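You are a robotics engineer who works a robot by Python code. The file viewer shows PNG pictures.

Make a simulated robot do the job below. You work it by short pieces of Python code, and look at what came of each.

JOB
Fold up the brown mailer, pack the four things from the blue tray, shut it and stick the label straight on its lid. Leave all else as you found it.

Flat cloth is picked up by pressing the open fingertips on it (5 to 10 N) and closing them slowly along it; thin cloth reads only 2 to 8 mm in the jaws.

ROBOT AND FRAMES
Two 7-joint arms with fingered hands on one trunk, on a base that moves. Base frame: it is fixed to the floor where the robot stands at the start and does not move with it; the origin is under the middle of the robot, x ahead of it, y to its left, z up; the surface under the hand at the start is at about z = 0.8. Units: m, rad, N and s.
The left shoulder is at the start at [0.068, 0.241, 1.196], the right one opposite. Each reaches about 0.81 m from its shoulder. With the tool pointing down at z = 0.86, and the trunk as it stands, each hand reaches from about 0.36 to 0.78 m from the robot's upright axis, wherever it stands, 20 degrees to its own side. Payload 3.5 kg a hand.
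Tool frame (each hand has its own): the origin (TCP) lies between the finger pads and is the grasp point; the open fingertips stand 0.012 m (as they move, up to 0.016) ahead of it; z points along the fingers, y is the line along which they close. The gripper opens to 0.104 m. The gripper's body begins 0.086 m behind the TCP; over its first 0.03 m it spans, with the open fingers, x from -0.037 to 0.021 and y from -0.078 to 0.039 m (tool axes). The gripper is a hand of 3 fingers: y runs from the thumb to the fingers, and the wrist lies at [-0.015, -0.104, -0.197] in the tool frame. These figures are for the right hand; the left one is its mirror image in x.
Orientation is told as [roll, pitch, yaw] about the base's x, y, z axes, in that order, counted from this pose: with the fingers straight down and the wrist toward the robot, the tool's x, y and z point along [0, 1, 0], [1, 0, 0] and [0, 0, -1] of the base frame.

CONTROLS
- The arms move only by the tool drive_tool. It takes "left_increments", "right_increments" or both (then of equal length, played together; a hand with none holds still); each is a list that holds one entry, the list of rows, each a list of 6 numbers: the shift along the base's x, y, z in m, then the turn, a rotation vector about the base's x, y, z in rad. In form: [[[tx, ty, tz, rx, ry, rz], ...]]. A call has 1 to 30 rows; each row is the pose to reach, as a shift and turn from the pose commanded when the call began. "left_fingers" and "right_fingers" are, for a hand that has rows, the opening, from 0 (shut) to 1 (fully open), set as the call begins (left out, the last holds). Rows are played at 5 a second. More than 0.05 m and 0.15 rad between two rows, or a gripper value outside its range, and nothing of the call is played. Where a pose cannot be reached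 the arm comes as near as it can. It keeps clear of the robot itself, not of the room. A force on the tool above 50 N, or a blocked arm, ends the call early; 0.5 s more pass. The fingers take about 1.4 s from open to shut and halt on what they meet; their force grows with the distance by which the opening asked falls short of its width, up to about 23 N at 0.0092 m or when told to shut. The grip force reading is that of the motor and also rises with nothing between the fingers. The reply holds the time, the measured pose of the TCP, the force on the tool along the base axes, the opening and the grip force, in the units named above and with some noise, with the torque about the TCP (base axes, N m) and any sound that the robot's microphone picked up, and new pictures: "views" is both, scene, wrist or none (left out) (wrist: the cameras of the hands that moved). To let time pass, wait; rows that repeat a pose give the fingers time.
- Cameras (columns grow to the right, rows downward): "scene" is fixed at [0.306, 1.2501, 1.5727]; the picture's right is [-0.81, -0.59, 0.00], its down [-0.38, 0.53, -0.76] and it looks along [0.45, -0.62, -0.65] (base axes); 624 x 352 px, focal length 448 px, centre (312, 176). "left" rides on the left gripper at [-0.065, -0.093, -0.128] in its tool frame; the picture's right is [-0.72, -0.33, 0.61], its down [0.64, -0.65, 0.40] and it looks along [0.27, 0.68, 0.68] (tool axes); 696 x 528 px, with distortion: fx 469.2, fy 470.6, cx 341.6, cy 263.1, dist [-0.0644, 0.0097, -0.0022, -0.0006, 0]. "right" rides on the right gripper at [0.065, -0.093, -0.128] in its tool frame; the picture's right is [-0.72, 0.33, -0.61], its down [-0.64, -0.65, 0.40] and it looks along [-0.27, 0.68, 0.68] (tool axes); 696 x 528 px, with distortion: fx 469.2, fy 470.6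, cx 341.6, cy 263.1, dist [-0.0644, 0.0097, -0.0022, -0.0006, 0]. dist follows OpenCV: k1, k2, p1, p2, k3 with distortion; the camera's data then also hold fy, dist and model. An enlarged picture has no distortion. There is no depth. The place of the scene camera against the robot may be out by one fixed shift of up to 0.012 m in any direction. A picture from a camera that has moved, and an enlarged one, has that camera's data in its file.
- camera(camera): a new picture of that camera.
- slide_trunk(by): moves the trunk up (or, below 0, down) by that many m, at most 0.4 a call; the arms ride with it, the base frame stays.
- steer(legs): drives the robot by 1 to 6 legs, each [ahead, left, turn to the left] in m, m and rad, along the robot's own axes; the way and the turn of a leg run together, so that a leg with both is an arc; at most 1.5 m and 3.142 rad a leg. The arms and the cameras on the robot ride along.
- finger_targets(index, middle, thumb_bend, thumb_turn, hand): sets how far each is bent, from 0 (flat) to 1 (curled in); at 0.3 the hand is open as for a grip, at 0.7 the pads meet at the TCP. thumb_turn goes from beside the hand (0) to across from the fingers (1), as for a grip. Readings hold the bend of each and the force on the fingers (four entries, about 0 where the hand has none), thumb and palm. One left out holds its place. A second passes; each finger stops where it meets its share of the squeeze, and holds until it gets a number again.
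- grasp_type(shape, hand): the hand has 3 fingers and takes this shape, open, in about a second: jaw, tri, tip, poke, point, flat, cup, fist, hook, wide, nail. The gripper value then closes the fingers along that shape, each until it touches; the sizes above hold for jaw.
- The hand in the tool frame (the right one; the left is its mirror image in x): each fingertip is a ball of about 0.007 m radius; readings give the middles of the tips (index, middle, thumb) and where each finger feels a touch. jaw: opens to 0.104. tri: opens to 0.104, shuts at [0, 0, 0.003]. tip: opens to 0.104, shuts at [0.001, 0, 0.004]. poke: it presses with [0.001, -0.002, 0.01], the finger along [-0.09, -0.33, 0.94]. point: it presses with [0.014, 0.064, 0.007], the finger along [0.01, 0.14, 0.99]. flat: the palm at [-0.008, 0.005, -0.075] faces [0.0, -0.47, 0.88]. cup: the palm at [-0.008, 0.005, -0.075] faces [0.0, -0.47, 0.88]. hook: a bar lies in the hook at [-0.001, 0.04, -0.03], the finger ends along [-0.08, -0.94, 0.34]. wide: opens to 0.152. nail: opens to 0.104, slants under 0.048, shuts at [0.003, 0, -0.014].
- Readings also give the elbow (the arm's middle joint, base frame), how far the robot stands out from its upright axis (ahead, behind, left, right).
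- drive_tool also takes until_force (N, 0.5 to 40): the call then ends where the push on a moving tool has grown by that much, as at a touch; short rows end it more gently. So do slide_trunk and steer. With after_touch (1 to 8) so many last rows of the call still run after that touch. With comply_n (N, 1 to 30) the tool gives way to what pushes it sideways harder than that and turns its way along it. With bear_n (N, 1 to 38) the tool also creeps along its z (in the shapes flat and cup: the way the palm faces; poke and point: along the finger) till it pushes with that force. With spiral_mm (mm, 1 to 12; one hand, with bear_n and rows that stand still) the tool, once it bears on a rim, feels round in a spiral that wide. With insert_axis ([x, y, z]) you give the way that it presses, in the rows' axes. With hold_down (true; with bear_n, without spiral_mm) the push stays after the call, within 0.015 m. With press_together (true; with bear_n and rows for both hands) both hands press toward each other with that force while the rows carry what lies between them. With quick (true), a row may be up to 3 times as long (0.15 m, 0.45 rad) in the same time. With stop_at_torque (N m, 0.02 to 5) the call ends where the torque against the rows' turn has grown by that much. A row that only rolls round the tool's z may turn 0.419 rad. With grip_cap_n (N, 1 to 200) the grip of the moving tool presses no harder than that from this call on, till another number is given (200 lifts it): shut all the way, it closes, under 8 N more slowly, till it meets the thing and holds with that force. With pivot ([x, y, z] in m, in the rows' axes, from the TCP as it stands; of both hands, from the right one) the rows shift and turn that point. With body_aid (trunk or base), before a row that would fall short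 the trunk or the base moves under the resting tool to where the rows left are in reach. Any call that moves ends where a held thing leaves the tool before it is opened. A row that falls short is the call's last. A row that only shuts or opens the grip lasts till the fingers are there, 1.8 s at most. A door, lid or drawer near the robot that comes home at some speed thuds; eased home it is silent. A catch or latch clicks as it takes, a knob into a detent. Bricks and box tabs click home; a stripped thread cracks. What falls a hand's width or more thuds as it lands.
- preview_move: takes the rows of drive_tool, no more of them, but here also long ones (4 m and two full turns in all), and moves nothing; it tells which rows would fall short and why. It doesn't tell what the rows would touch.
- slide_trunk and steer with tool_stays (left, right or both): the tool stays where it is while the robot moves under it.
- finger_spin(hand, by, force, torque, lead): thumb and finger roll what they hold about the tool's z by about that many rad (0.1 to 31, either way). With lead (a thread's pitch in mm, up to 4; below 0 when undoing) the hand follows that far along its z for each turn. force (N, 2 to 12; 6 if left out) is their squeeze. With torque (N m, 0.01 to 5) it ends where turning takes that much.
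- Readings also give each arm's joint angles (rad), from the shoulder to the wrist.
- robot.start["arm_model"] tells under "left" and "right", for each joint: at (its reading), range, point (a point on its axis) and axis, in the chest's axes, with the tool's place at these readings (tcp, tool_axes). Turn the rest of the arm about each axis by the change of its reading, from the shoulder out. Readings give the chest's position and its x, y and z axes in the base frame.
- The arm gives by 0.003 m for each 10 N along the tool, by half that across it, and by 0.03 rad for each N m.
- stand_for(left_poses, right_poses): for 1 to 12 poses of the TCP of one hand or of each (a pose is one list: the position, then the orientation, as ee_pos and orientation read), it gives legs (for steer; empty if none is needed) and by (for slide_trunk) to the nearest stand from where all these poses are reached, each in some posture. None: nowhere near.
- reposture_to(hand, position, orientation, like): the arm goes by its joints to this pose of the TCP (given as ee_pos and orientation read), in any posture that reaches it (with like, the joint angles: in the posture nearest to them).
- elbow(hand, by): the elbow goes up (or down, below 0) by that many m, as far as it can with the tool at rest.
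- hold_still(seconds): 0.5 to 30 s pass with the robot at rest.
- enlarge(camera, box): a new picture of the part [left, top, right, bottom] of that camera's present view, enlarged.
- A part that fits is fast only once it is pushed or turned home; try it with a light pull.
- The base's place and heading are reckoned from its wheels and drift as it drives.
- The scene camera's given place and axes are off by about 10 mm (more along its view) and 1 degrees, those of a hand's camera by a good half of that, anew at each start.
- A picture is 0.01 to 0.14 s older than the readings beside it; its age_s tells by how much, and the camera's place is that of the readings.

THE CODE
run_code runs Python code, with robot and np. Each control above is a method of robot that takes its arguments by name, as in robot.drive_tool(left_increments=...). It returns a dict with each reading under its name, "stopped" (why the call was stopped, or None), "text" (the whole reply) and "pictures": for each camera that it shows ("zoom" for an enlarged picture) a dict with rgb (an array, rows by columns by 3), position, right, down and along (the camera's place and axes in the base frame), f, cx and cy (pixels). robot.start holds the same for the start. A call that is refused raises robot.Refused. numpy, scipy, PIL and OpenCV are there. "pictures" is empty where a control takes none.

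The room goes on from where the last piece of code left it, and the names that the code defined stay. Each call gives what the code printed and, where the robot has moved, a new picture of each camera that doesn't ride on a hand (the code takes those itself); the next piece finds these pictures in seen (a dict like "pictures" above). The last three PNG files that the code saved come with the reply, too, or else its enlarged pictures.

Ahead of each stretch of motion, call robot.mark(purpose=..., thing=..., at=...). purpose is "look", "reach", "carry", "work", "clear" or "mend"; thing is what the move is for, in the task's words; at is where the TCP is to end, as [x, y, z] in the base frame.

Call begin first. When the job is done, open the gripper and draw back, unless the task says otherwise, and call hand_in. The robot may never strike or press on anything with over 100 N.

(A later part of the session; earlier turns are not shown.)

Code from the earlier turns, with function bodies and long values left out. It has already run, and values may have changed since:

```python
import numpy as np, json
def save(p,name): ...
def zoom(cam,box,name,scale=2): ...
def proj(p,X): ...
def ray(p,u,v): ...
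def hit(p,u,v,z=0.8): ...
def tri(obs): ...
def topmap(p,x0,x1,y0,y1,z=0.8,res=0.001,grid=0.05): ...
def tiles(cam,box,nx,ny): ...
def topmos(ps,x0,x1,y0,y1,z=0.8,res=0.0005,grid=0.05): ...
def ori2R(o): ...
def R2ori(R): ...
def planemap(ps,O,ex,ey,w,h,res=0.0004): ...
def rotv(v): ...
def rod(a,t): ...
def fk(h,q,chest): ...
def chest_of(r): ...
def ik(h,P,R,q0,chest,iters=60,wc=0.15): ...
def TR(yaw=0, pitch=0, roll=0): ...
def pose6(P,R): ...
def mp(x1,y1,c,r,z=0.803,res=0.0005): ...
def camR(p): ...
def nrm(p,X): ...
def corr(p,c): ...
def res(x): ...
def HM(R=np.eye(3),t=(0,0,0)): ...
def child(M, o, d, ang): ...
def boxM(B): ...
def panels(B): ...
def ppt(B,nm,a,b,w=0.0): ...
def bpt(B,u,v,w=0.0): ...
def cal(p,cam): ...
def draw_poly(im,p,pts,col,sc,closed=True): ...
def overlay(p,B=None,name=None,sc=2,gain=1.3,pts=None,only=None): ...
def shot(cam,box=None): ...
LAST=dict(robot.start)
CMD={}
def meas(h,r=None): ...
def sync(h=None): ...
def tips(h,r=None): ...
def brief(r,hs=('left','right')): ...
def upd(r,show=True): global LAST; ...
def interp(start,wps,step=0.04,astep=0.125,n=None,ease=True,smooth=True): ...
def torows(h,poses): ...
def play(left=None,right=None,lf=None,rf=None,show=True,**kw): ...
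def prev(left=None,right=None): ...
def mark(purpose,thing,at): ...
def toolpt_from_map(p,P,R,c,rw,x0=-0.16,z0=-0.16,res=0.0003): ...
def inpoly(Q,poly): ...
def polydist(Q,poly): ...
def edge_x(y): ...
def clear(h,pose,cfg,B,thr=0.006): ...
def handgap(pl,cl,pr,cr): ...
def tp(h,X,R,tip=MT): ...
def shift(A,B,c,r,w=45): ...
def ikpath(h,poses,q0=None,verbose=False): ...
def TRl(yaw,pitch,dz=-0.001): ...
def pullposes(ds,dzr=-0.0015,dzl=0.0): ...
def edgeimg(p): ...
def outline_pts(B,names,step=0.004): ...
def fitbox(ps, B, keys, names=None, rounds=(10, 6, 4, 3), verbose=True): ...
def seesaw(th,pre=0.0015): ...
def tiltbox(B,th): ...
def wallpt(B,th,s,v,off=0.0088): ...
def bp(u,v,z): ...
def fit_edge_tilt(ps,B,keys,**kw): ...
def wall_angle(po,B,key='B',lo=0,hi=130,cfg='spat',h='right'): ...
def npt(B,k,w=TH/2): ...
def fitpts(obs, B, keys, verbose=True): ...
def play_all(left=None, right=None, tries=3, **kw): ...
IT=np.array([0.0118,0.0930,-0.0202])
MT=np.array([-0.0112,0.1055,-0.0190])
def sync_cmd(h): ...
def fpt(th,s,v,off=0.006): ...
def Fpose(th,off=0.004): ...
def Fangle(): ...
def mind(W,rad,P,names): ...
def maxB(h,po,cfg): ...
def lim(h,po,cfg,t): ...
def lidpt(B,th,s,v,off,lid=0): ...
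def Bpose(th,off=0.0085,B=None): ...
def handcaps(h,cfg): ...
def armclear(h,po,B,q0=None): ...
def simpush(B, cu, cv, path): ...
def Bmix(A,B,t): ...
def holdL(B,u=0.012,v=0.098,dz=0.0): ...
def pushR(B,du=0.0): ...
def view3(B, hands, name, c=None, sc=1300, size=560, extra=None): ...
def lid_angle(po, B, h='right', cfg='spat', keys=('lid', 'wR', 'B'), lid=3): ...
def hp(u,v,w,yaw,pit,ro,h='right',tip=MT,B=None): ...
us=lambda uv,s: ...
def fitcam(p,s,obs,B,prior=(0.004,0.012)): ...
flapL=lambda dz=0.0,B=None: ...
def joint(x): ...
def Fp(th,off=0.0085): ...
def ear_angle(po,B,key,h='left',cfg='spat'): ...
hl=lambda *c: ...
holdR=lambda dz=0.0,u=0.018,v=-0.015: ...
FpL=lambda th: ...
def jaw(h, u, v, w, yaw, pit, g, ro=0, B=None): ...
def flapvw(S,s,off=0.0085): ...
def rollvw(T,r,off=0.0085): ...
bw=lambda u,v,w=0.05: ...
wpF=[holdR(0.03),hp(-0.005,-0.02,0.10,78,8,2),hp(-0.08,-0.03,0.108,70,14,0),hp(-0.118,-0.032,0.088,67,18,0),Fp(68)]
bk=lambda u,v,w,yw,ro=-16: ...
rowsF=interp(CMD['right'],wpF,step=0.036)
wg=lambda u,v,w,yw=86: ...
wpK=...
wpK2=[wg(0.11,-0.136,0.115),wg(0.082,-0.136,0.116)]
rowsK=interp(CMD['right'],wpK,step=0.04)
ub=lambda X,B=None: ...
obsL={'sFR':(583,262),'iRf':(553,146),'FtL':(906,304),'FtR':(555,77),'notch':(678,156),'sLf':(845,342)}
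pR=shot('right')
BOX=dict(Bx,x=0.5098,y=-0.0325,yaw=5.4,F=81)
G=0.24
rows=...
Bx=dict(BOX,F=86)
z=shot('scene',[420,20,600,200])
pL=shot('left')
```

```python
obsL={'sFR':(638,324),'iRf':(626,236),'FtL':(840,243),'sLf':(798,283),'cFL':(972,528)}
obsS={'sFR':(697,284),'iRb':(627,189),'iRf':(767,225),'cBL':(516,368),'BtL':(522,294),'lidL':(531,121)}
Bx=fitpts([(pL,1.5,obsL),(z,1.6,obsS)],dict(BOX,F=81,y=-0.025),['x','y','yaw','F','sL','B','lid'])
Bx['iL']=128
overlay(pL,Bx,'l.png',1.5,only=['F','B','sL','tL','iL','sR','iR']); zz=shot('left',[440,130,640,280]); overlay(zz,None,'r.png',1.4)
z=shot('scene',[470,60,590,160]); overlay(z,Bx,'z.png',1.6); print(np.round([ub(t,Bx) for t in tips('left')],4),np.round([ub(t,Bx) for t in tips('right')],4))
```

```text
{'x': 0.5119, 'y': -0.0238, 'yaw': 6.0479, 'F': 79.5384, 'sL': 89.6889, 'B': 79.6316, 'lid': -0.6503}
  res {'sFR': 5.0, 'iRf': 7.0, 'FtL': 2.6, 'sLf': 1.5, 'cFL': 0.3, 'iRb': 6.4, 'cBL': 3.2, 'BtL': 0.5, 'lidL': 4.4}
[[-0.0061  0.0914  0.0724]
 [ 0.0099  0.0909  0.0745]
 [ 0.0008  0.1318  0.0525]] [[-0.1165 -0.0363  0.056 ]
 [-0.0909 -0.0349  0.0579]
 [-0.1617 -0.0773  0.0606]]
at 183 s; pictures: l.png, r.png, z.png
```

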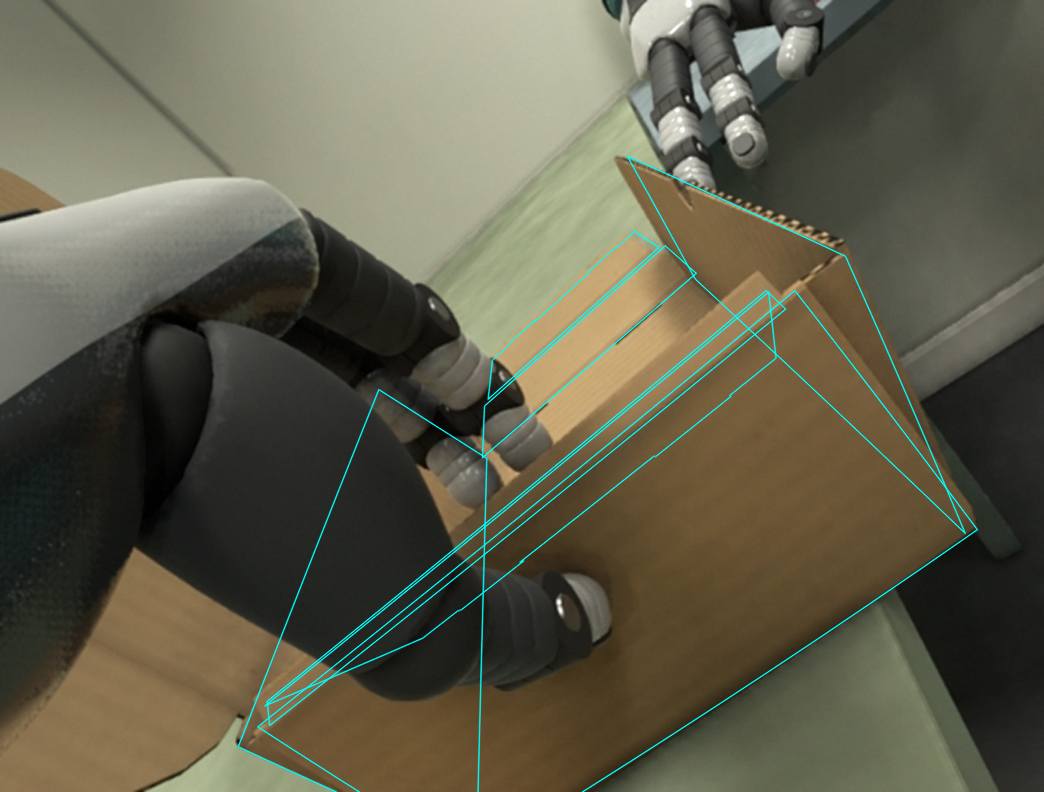

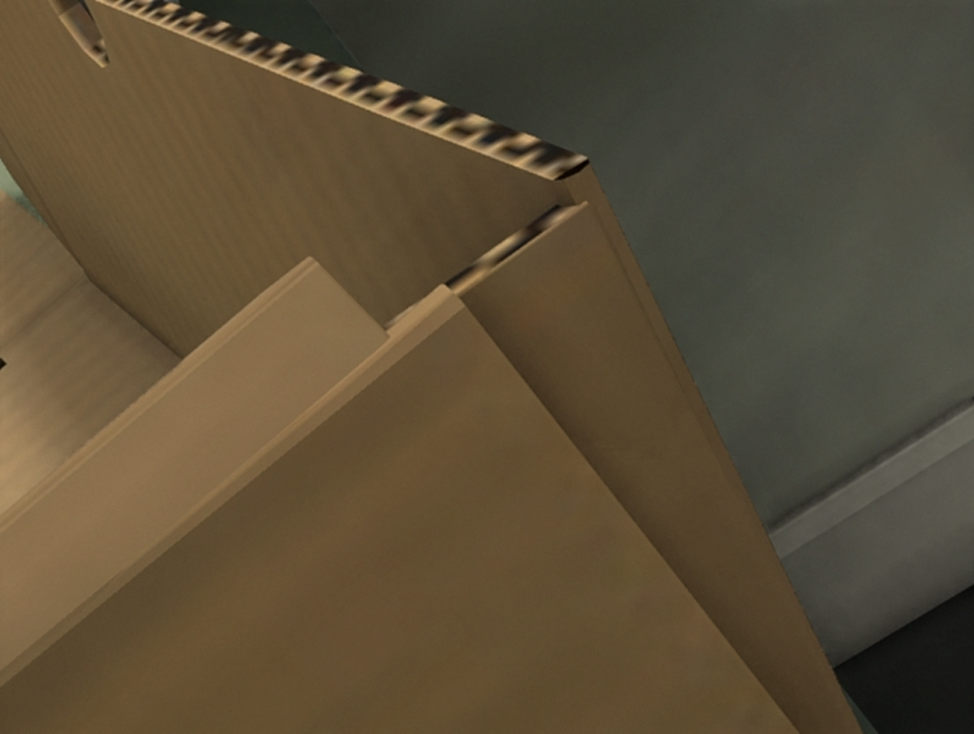

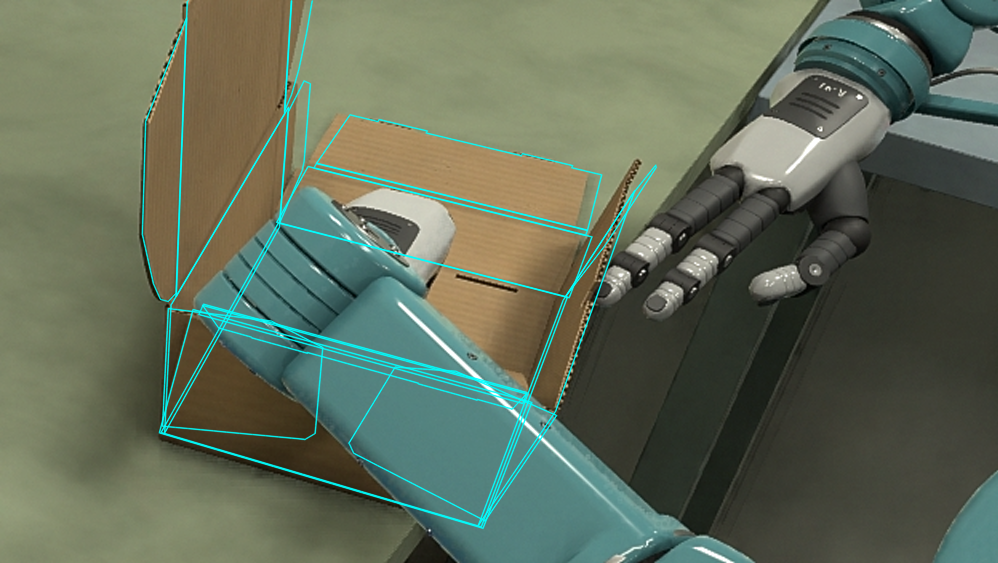

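```python
BOX=dict(Bx,x=0.5135,yaw=6.8); sync_cmd('left')
tc=lambda v,w,p,u=0.002,h='left',yw=-90:(bpt(BOX,u,v,w),TR(yw+BOX['yaw'],p,0))
print(np.round(ub(CMD['left'][0]),4))
rows=[tc(0.1105,0.060,22),tc(0.110,0.052,16),tc(0.110,0.045,10),tc(0.110,0.04,5)]
mark('work','brown mailer',rows[-1][0])
r=play_all(left=rows)
rows=[tc(0.115,0.038,3),tc(0.1195,0.036,1),tc(0.120,0.034,0),tc(0.120,0.032,0),tc(0.120,0.031,0)]
r=play_all(left=rows,lf=0.0,grip_cap_n=14)
print(np.round([ub(t) for t in tips('left')],4))
Bx=dict(BOX,iL=180)
z=shot('scene',[470,60,590,160]); overlay(z,Bx,'z.png',1.6); pL=shot('left'); overlay(pL,None,'l.png',1.5); pR=shot('right'); overlay(pR,None,'r.png',1.3)
```

```text
[-0.0027  0.11    0.0653]
t 184.0 stopped: None []
  extra: ['left_touch: [[-0.0075, 0.0232, 0.0101], [0.0111, 0.0226, 0.0109], [-0.0018, -0.0205, 0.0038]]', "left joints allow a turn about the tool's z of: [2.793, -2.269]"]
  left [0.5062, 0.0794, 0.859] [  0.6  -7.5 -83.5] F [-4.4, -3.4, 35.4] T [-0.78, -0.07, -0.04] w 0.0369 g 5.3 ff [17.6, 13.6, 0.0, 0.0, 5.7, 0.0]
  right [0.3806, -0.1544, 0.8114] [  0.3 -17.2  70.5] F [0.3, 0.0, -0.7] T [-0.02, -0.01, 0.0] w 0.0466 g 0.0 ff [0.0, 0.1, 0.0, 0.0, 0.1, 0.0]
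t 185.6 stopped: stopped in row 5 (left hand): the force on the tool passed its limit at 51 N (the readings are from after the stop); the commanded pose is now the measured one []
  extra: ['left_touch: [[-0.0055, 0.0179, 0.0079], [0.011, 0.022, 0.0121], [-0.001, -0.0214, 0.0033]]', "left joints allow a turn about the tool's z of: [2.793, -2.269]", 'stops so far: 1, the hardest at 51 N', 'stopped in row 5 (left hand): the force on the tool passed its limit at 51 N (the readings are from after the stop); the commanded pose is now the measured one']
  left [0.5066, 0.0837, 0.8603] [  1.3  -5.1 -83.5] F [0.6, -0.3, 5.4] T [-0.1, -0.02, 0.0] w 0.0355 g 4.8 ff [3.6, 3.2, 0.1, 0.0, 5.5, 0.1]
  right [0.3819, -0.1544, 0.8113] [  0.3 -17.2  70.5] F [0.8, 0.1, -1.1] T [0.0, -0.02, -0.01] w 0.0466 g 0.1 ff [0.1, 0.1, 0.0, 0.0, 0.0, 0.1]
[[-0.0005  0.0851  0.0567]
 [ 0.0181  0.0834  0.0577]
 [ 0.0054  0.1343  0.054 ]]
at 186 s; hardest force stop 51 N; pictures: scene, z.png, l.png, r.png
```

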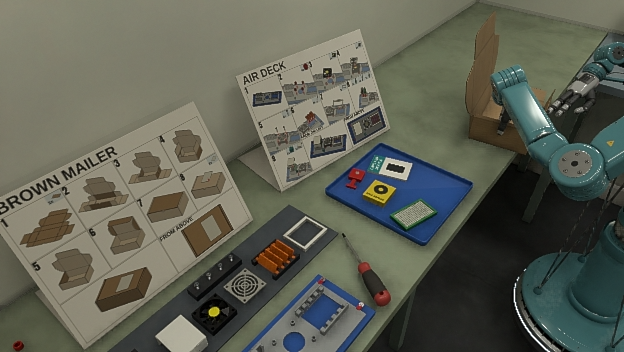

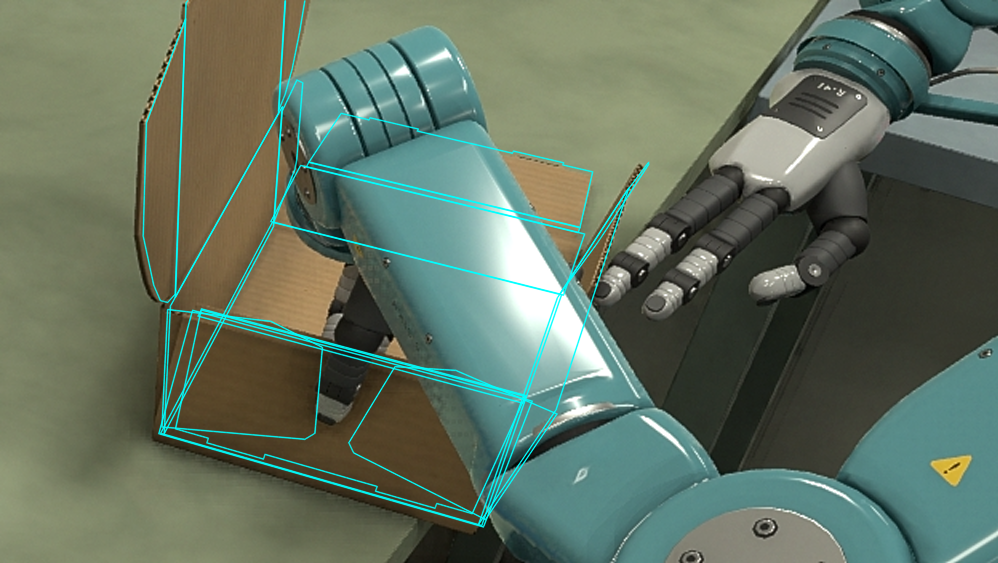

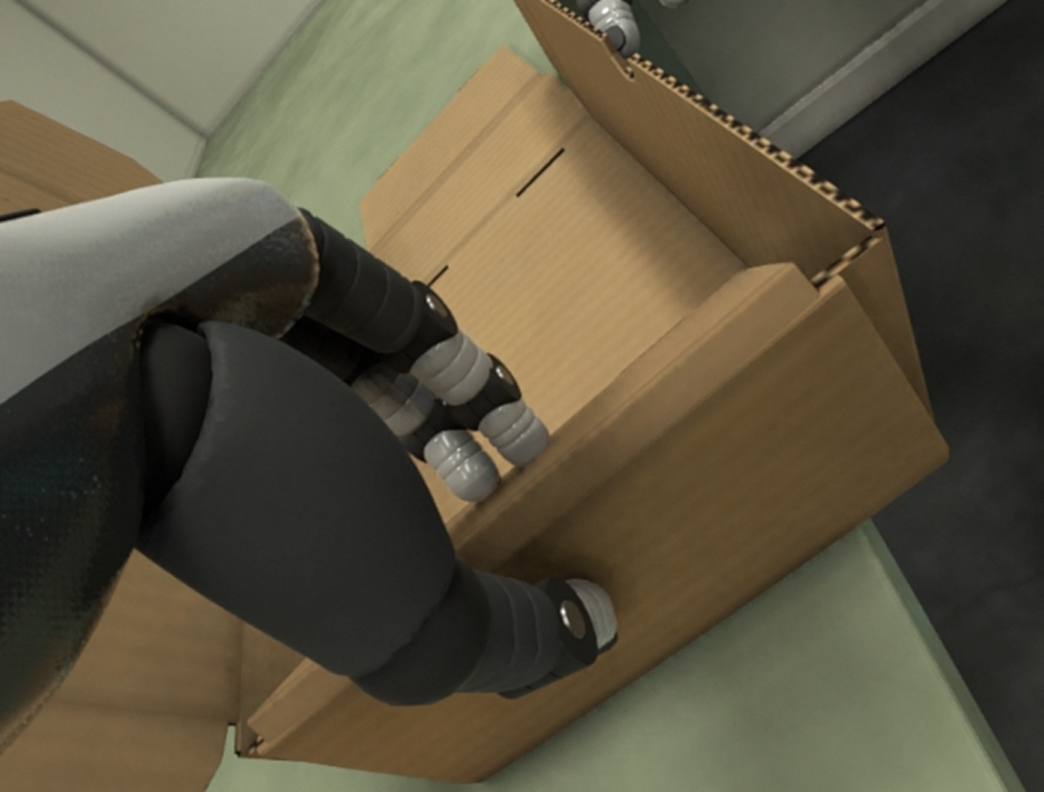

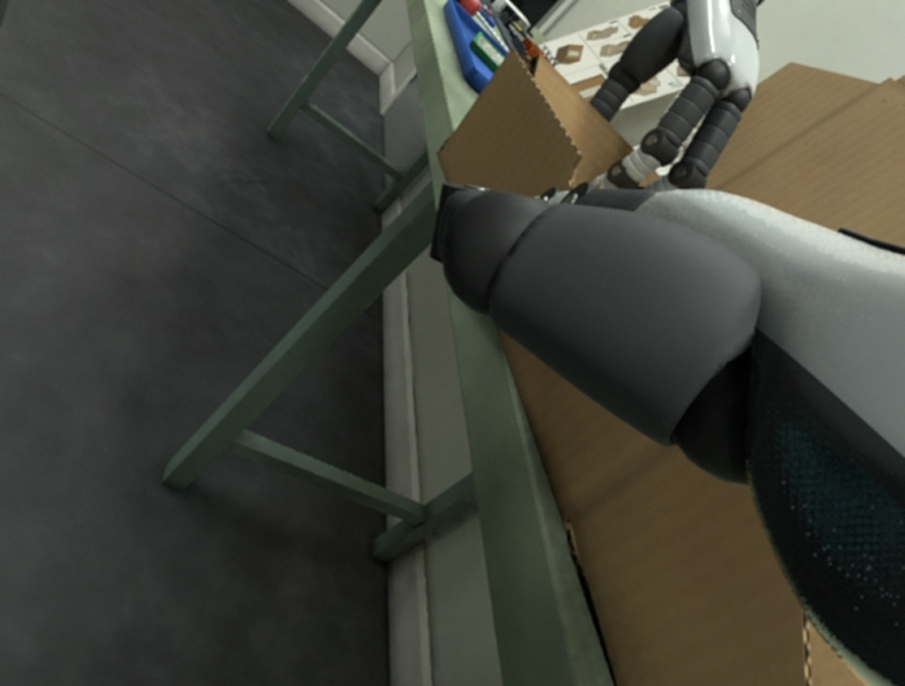

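```python
obsL={'sFR':(540,172),'iRf':(505,47),'FtL':(880,228),'sLf':(838,277),'cFL':(948,452),'iRb':(362,200)}
obsS={'iRb':(343,115),'iRf':(588,173),'cBL':(154,438),'BtL':(163,305),'wL1':(139,120)}
Bx=fitpts([(pL,1.5,obsL),(z,1.6,obsS)],dict(BOX,F=80),['x','y','yaw','F','sL','B'])
Bx.update(iL=135,tL=45); BOX=dict(Bx)
overlay(pL,Bx,'l.png',1.5,only=['F','B','sL','tL','iL','sR','iR']); print(np.round([ub(t) for t in tips('left')],4),np.round([ub(t) for t in tips('right')],4))
planF=[(55,0.06,64,20,0.06),(100,0.06,64,17,0.06)]
for t in (74,97): print(handgap(meas('left'),0.35,Fp(t),'spat'),ikpath('right',[Fp(t)]*3))
```

```text
{'x': 0.5136, 'y': -0.0211, 'yaw': 6.1802, 'F': 80.2243, 'sL': 88.8831, 'B': 79.3936}
  res {'sFR': 1.0, 'iRf': 4.9, 'FtL': 1.1, 'sLf': 0.0, 'cFL': 1.1, 'iRb': 0.7, 'cBL': 3.1, 'BtL': 1.1, 'wL1': 1.2}
[[-0.0019  0.0824  0.0567]
 [ 0.0167  0.0809  0.0577]
 [ 0.0035  0.1317  0.054 ]] [[-0.1197 -0.0386  0.0568]
 [-0.0941 -0.0373  0.0587]
 [-0.1649 -0.0797  0.0613]]
(np.float64(0.09), 'index2', 'middle2') ('err 0.0000 margin 0.26 elbow z 0.920', array([-0.09,  0.47, -0.54,  2.26,  0.78, -0.96, -0.61]))
(np.float64(0.067), 'index1', 'middle2') ('err 0.0000 margin 0.28 elbow z 0.915', array([ 0.01,  0.45, -0.56,  2.23,  0.78, -1.03, -0.55]))
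at 186 s; pictures: l.png
```

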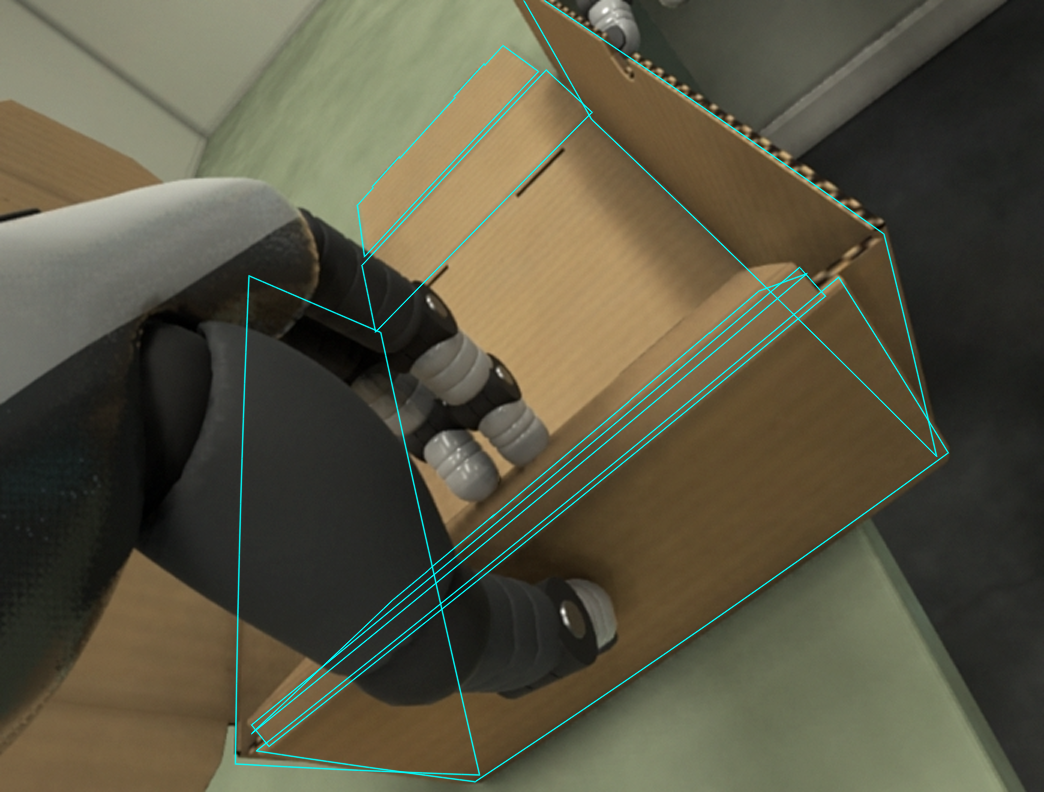

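```python
sync('left')
rows=interp(CMD['right'],[hp(-0.104,-0.01,0.058,66,19,0),Fp(74),Fp(86),Fp(97)],step=0.022)
mark('work','brown mailer',rows[-1][0])
r=play_all(right=rows+[rows[-1]],left=[CMD['left']],lf=0.36)
print(np.round([ub(t) for t in tips('left')],4),np.round([ub(t) for t in tips('right')],4))
Bx=dict(BOX,F=90)
z=shot('scene',[470,60,590,160]); overlay(z,Bx,'z.png',1.6); pL=shot('left'); overlay(pL,Bx,'l.png',1.5,only=['F','B','sL','sR','iR'])
```

```text
t 188.1 stopped: None []
  extra: ['left_touch: [[-0.006, 0.0191, 0.0084], [0.0107, 0.0232, 0.012], [-0.0003, -0.0221, 0.0034]]', 'right_touch: [-, [-0.0132, 0.1125, -0.0161], -]', "left joints allow a turn about the tool's z of: [2.793, -2.269]", "right joints allow a turn about the tool's z of: [0.698, -3.84]", 'stops so far: 1, the hardest at 51 N']
  left [0.507, 0.0837, 0.8606] [  1.4  -5.2 -83.5] F [0.5, -0.4, 1.5] T [-0.04, -0.02, 0.02] w 0.0379 g 0.1 ff [1.3, 0.6, 0.0, 0.0, 0.6, 0.0]
  right [0.3837, -0.0556, 0.813] [  0.3 -16.8  70.6] F [-1.2, 0.5, -0.6] T [-0.02, -0.03, 0.11] w 0.0466 g 0.7 ff [0.0, 1.1, 0.0, 0.0, 0.1, 0.0]
[[-0.0012  0.0807  0.0573]
 [ 0.0168  0.0797  0.0577]
 [ 0.0052  0.1341  0.0547]] [[-0.1073  0.0597  0.0579]
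 [-0.084   0.0612  0.0587]
 [-0.1524  0.0186  0.0628]]
at 188 s; pictures: scene, z.png, l.png
```

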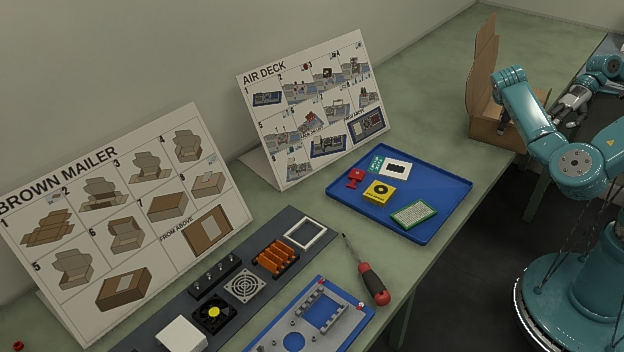

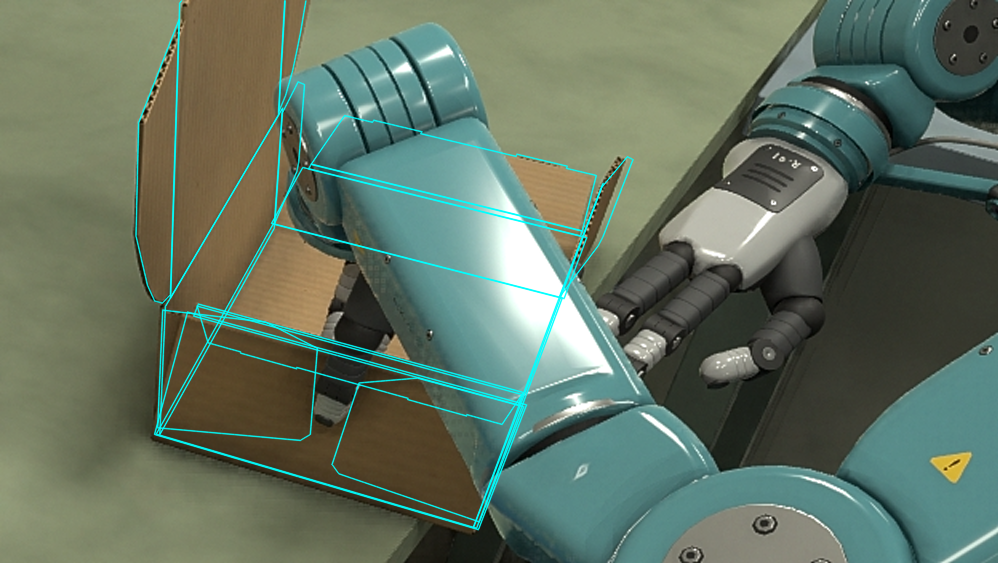

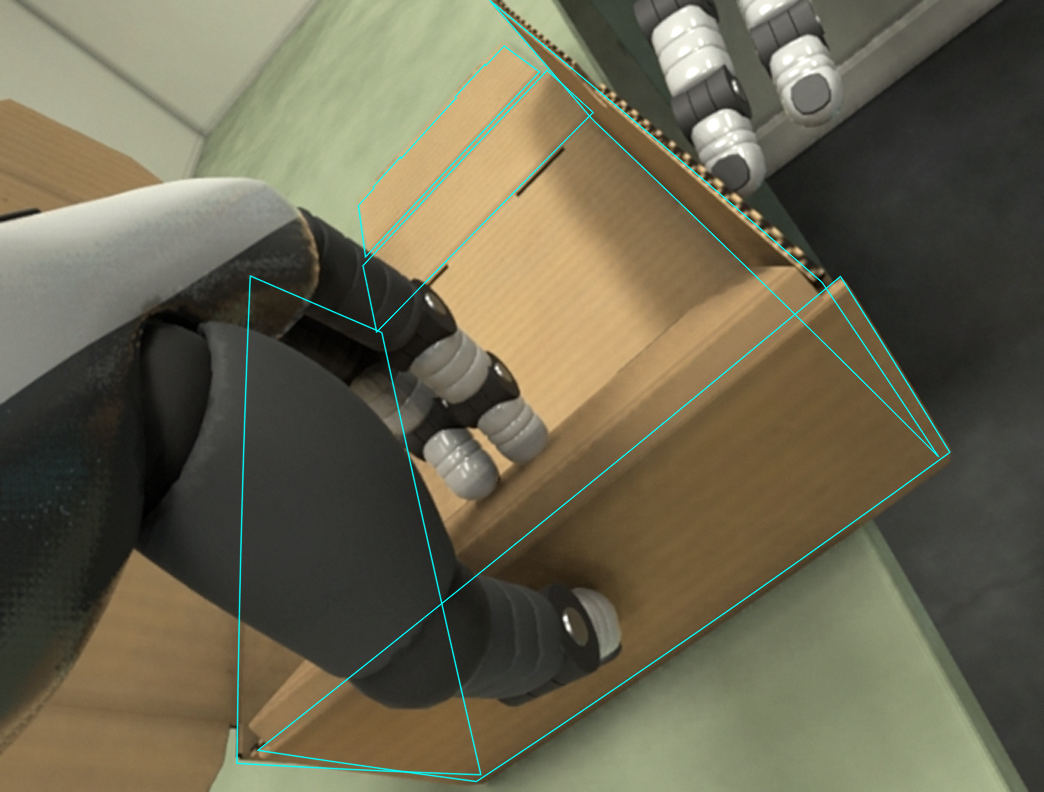

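```python
wpK=[Fp(84),hp(-0.112,-0.03,0.068,66,19,0),hp(-0.112,-0.15,0.085,68,19,0),hp(-0.06,-0.22,0.105,73,17,0),hp(0.04,-0.225,0.108,79,16,-3),wg(0.118,-0.205,0.112,82),wg(0.13,-0.14,0.114,84)]
wpK2=[wg(0.11,-0.136,0.115,85),wg(0.088,-0.136,0.116,86)]
rowsK=interp(CMD['right'],wpK,step=0.042)
print([c for c in [clear('right',po,'spat',dict(BOX,F=84),0.006) for po in rowsK] if c],ikpath('right',rowsK+wpK2))
mark('reach','brown mailer',rowsK[-1][0]); r=play_all(right=rowsK,show=False)
rows=interp(CMD['right'],wpK2,step=0.012); mark('work','brown mailer',rows[-1][0]); r=play_all(right=rows)
Bx=dict(BOX,F=85,B=90)
z=shot('scene',[440,20,600,180]); overlay(z,Bx,'z.png',1.6); pL=shot('left'); overlay(pL,Bx,'l.png',1.5,only=['F','B','sL','sR','iR']); pR=shot('right'); overlay(pR,Bx,'r.png',1.3)
```

```text
[['F/middle2- 1']] ('err 0.0000 margin 0.23 elbow z 0.917', array([ 0.98,  0.58, -0.67,  1.07,  1.75, -1.39, -1.49]))
t 193.4 stopped: None []
  extra: ['left_touch: [[-0.0058, 0.02, 0.0087], [0.0117, 0.022, 0.0103], [0.0002, -0.0224, 0.0045]]', 'right_touch: [[0.0199, 0.0607, -0.0524], -, -]', "right joints allow a turn about the tool's z of: [4.538, -0.698]", 'stops so far: 1, the hardest at 51 N']
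  left [0.507, 0.0838, 0.8602] [  1.3  -5.2 -83.5] F [-1.0, 0.0, 1.4] T [-0.04, 0.0, -0.04] w 0.0358 g 0.8 ff [1.0, 0.6, 0.1, 0.1, 0.7, 0.2]
  right [0.6332, -0.2303, 0.8732] [ -5.6 -15.5  92. ] F [0.7, -1.2, -0.9] T [-0.03, 0.03, 0.0] w 0.047 g 0.5 ff [0.4, 0.0, 0.0, 0.0, 0.0, 0.0]
at 193 s; pictures: scene, z.png, l.png, r.png
```

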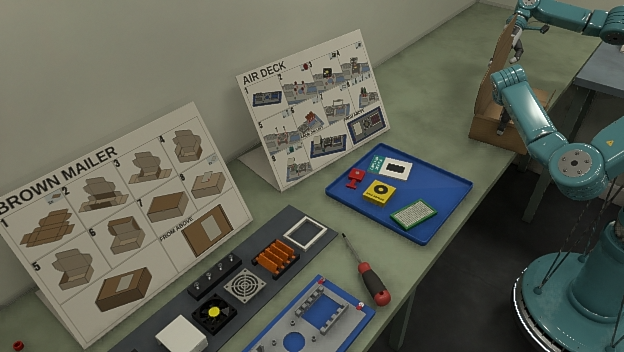

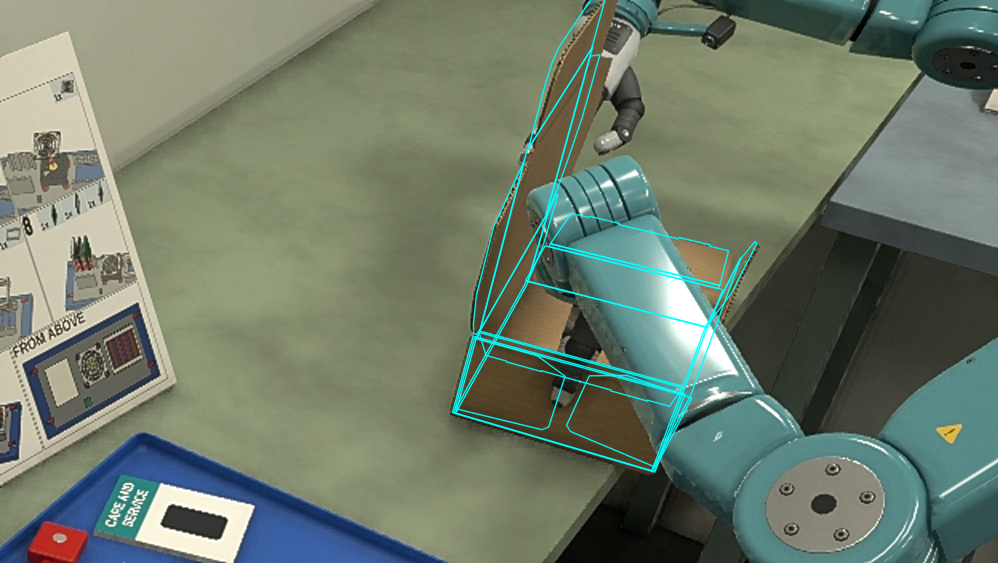

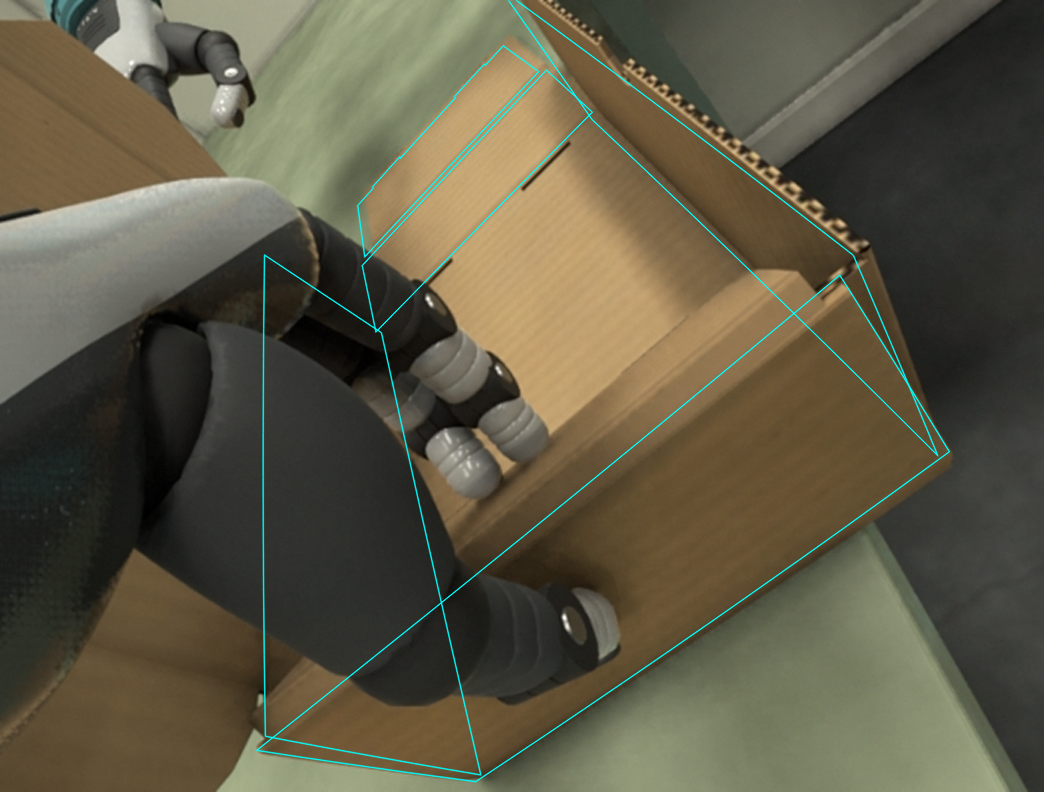

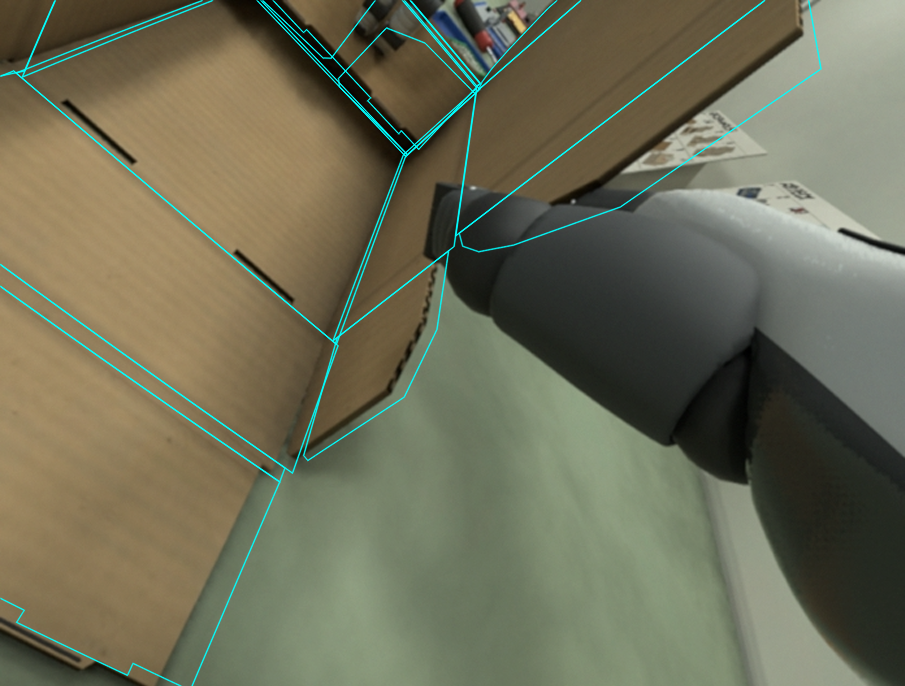

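```python
BOX.update(yaw=5.3,x=0.5118)
rows=[tc(0.110,0.054,4,0.006),tc(0.114,0.048,3,0.006),tc(0.118,0.042,1,0.006),tc(0.120,0.036,0,0.006),tc(0.120,0.036,0,0.006)]
mark('work','brown mailer',rows[-1][0])
r=play_all(left=rows,lf=0.0,grip_cap_n=14,until_force=20)
print(np.round([ub(t) for t in tips('left')],4))
pL=shot('left'); overlay(pL,None,'l.png',1.5); pR=shot('right'); overlay(pR,None,'r.png',1.3)
```

```text
t 195.2 stopped: None []
  extra: ['left_touch: [[-0.0059, 0.0048, 0.0037], [0.011, 0.0045, 0.0033], [-0.0006, -0.0066, 0.0005]]', "left joints allow a turn about the tool's z of: [2.793, -2.443]", 'stops so far: 1, the hardest at 51 N']
  left [0.5082, 0.0992, 0.8338] [ -0.4   0.5 -84.7] F [0.1, 2.6, 5.0] T [0.01, 0.03, -0.01] w 0.0176 g 13.8 ff [5.2, 0.8, 0.0, 0.0, 7.7, 0.0]
  right [0.6331, -0.2303, 0.8733] [ -5.6 -15.5  92. ] F [0.4, -0.6, -0.6] T [0.02, 0.0, -0.02] w 0.0467 g 0.2 ff [0.1, 0.0, 0.1, 0.0, 0.1, 0.0]
[[0.0016 0.1102 0.0307]
 [0.0186 0.1097 0.0304]
 [0.0065 0.1321 0.0316]]
at 196 s; pictures: scene, l.png, r.png
```

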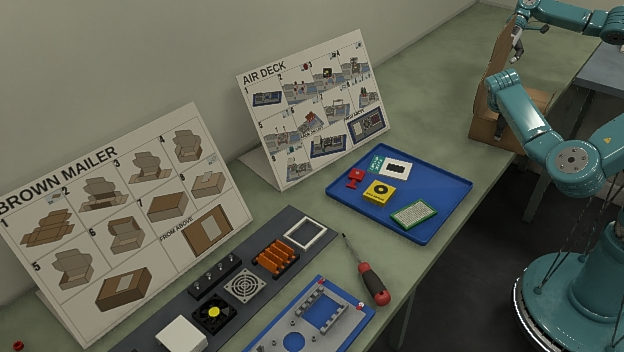

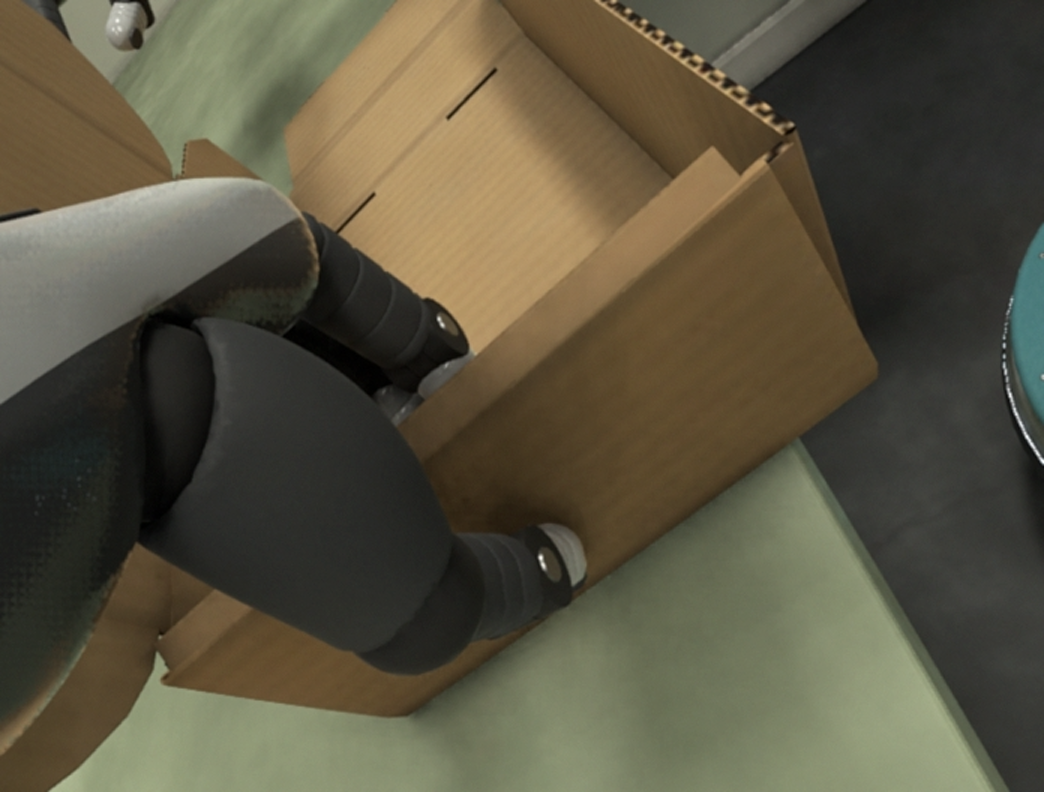

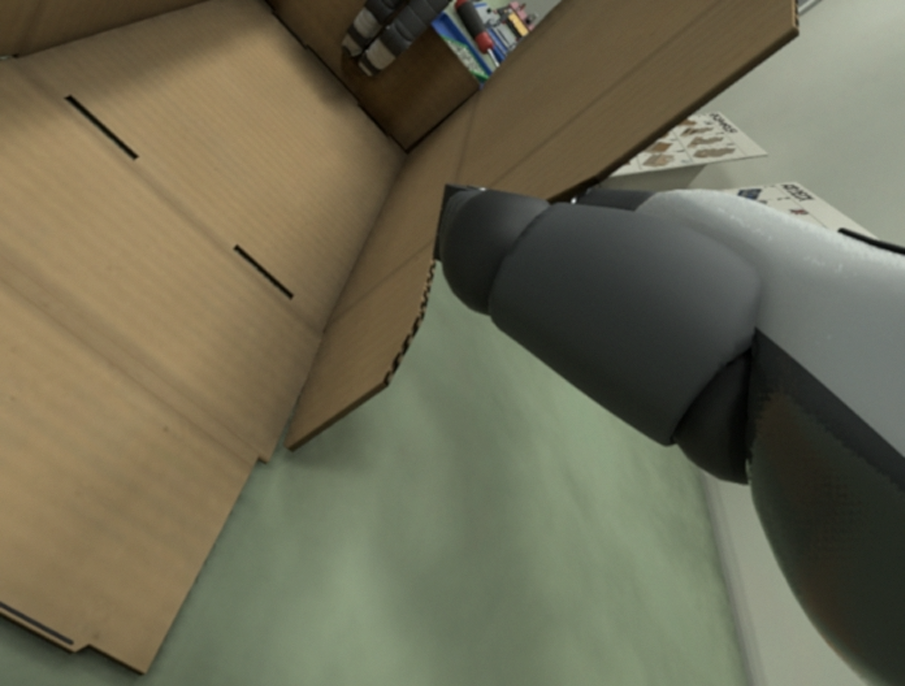

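```python
print(r['text'])
zr=shot('right',[180,0,400,165]); overlay(zr,None,'r.png',1.5,gain=2.2)
zl=shot('left',[430,50,600,180]); overlay(zl,None,'l.png',1.3)
```

```text
t: 195.2
left_ee_pos: [0.5082, 0.0992, 0.8338]
left_orientation: [-0.007, 0.008, -1.479]
left_contact_force: [0.1, 2.6, 5.0]
left_wrist_torque: [0.01, 0.03, -0.01]
left_gripper_width: 0.0176
left_grip_force: 13.8
left_shape: jaw
left_bend: [0.7, 0.68, 0.62, 1.0]
left_finger forces: [5.2, 0.8, 0.0, 0.0, 7.7, 0.0]
left_fingertips: [[-0.0059, 0.0099, 0.0021], [0.0111, 0.0104, 0.0022], [-0.001, -0.012, 0.0013]]
left_touch: [[-0.0059, 0.0048, 0.0037], [0.011, 0.0045, 0.0033], [-0.0006, -0.0066, 0.0005]]
left_joint angles: [0.716, 0.653, -0.763, 1.808, 1.29, -1.293, -0.733]
left_elbow: [0.2966, 0.3788, 0.9927]
right_ee_pos: [0.6331, -0.2303, 0.8733]
right_orientation: [-0.098, -0.271, 1.606]
right_contact_force: [0.4, -0.6, -0.6]
right_wrist_torque: [0.02, 0.0, -0.02]
right_gripper_width: 0.0467
right_grip_force: 0.2
right_shape: fingers
right_bend: [0.02, 0.01, 0.95, 0.17]
right_finger forces: [0.1, 0.0, 0.1, 0.0, 0.1, 0.0]
right_fingertips: [[0.0115, 0.093, -0.0198], [-0.0113, 0.1053, -0.0173], [0.0346, 0.0403, -0.0407]]
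right_joint angles: [0.937, 0.515, -0.518, 1.073, 1.616, -1.475, -1.473]
right_elbow: [0.3573, -0.4052, 1.0249]
left joints allow a turn about the tool's z of: [2.793, -2.443]
trunk travel left (down, up): [-0.292, 0.462]
robot x, y, heading: [0.0704, -0.0328, 0.002]
stands out: [0.602, 0.24, 0.485, 0.449]
chest position: [0.1242, -0.03, 1.1967]
chest axes: [[0.991, 0.001, -0.1342], [-0.001, 1.0, -0.0001], [0.1342, 0.0002, 0.991]]
stops so far: 1, the hardest at 51 N
at 196 s; pictures: r.png, l.png
```

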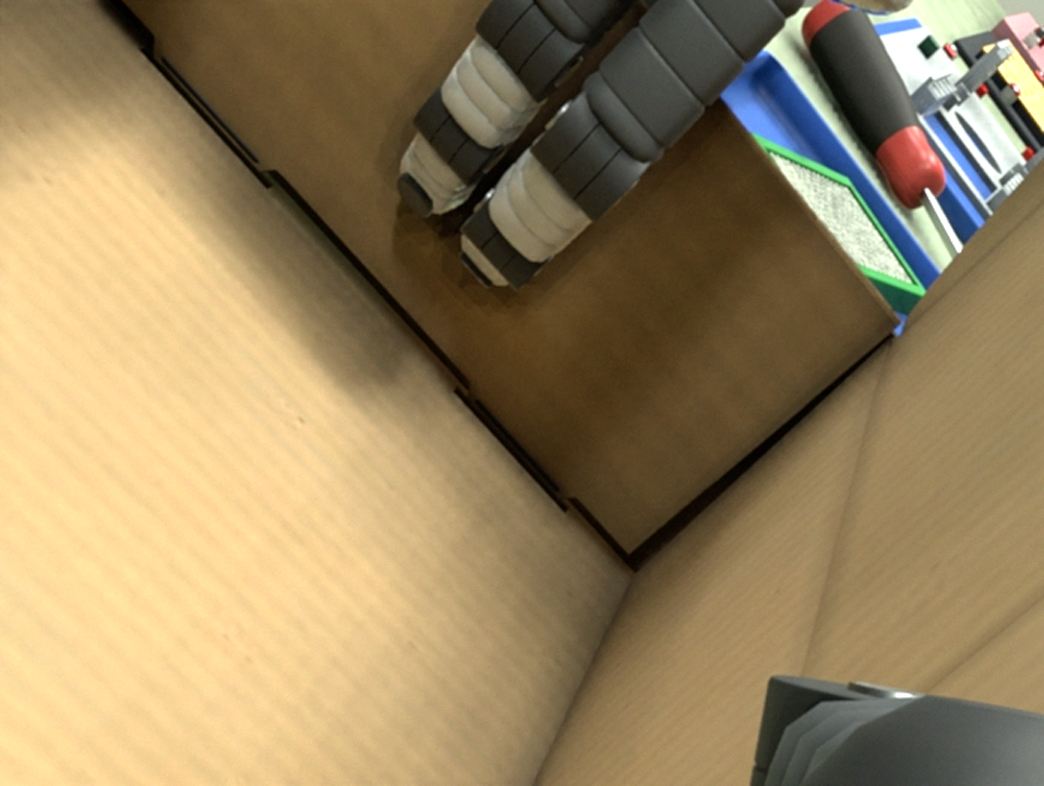

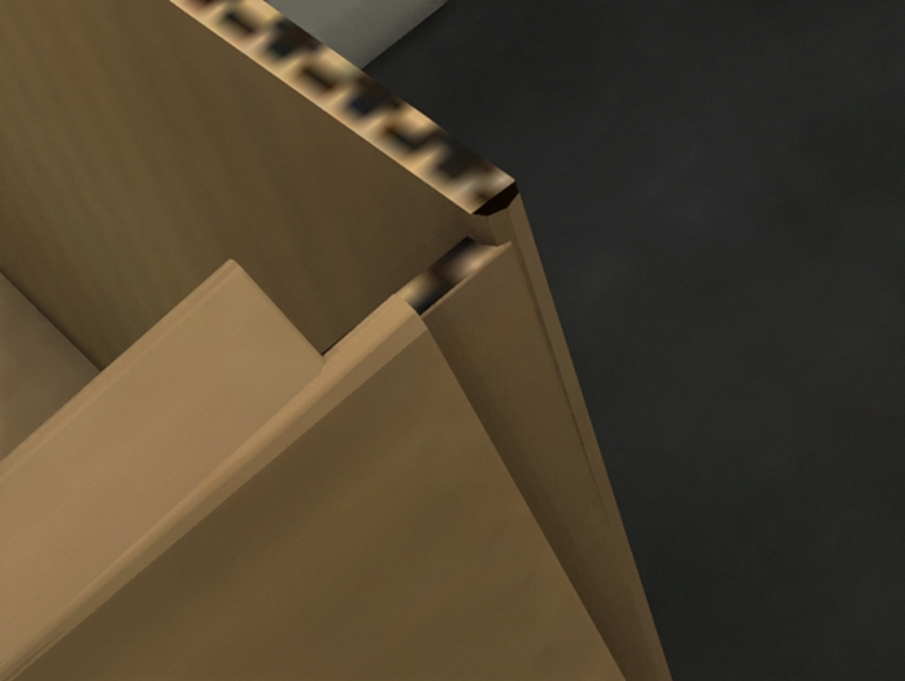

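```python
def brief(r,hs=('left','right')):
    print('t',r['t'],'stopped:',r['stopped'],[ (k,r[k]) for k in r if ('sound' in k or 'mean' in k or 'heard' in k)])
    known=set(robot.start.keys())
    extra=[l for l in r['text'].split('\n') if (l.split(':')[0] not in known and 'mean' not in l.split(':')[0] and 'joints allow' not in l and 'stops so far' not in l) or 'click' in l or 'sound' in l]
    if extra: print('  extra:',extra)
    for h in hs:
        print(' ',h,r[h+'_ee_pos'],np.round(np.rad2deg(r[h+'_orientation']),1),'F',r[h+'_contact_force'],'T',r[h+'_wrist_torque'],'w',r[h+'_gripper_width'],'g',r[h+'_grip_force'],'ff',r[h+'_finger forces'])
def upd(r,show=True):
    global LAST
    if 'left_ee_pos' in r: LAST=r
    if show: brief(r)
    else:
        for l in r['text'].split('\n'):
            if any(k in l for k in ('click','sound','thud','stopped','short')): print('  !',l)
    return r
rows=[tc(0.120,w,0,0.006) for w in (0.034,0.031,0.028,0.025,0.022)]
r=play_all(left=rows,lf=0.0,grip_cap_n=200,until_force=25)
print(np.round([ub(t) for t in tips('left')],4))
zr=shot('right',[180,0,400,165]); overlay(zr,None,'r.png',1.5,gain=2.2); pL=shot('left'); overlay(pL,None,'l.png',1.3)
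```

```text
t 197.2 stopped: None []
  extra: ['left_touch: [[-0.001, 0.0015, 0.0029], [0.0109, 0.0032, 0.0021], [-0.0002, -0.0072, 0.0006]]', 'right_touch: [[0.0187, 0.0632, -0.0506], -, -]']
  left [0.5069, 0.0983, 0.8314] [  0.    0.2 -84.8] F [-5.4, 5.0, 25.9] T [0.04, -0.01, -0.04] w 0.0099 g 22.8 ff [14.7, 6.9, 0.0, 0.0, 26.3, 0.0]
  right [0.6315, -0.2294, 0.8724] [ -5.6 -15.5  92. ] F [0.6, 0.5, -0.7] T [0.0, 0.02, -0.03] w 0.0467 g 0.0 ff [0.5, 0.0, 0.0, 0.0, 0.1, 0.0]
[[0.0041 0.1137 0.0287]
 [0.0186 0.1132 0.0285]
 [0.0069 0.1303 0.0301]]
at 197 s; pictures: scene, r.png, l.png
```

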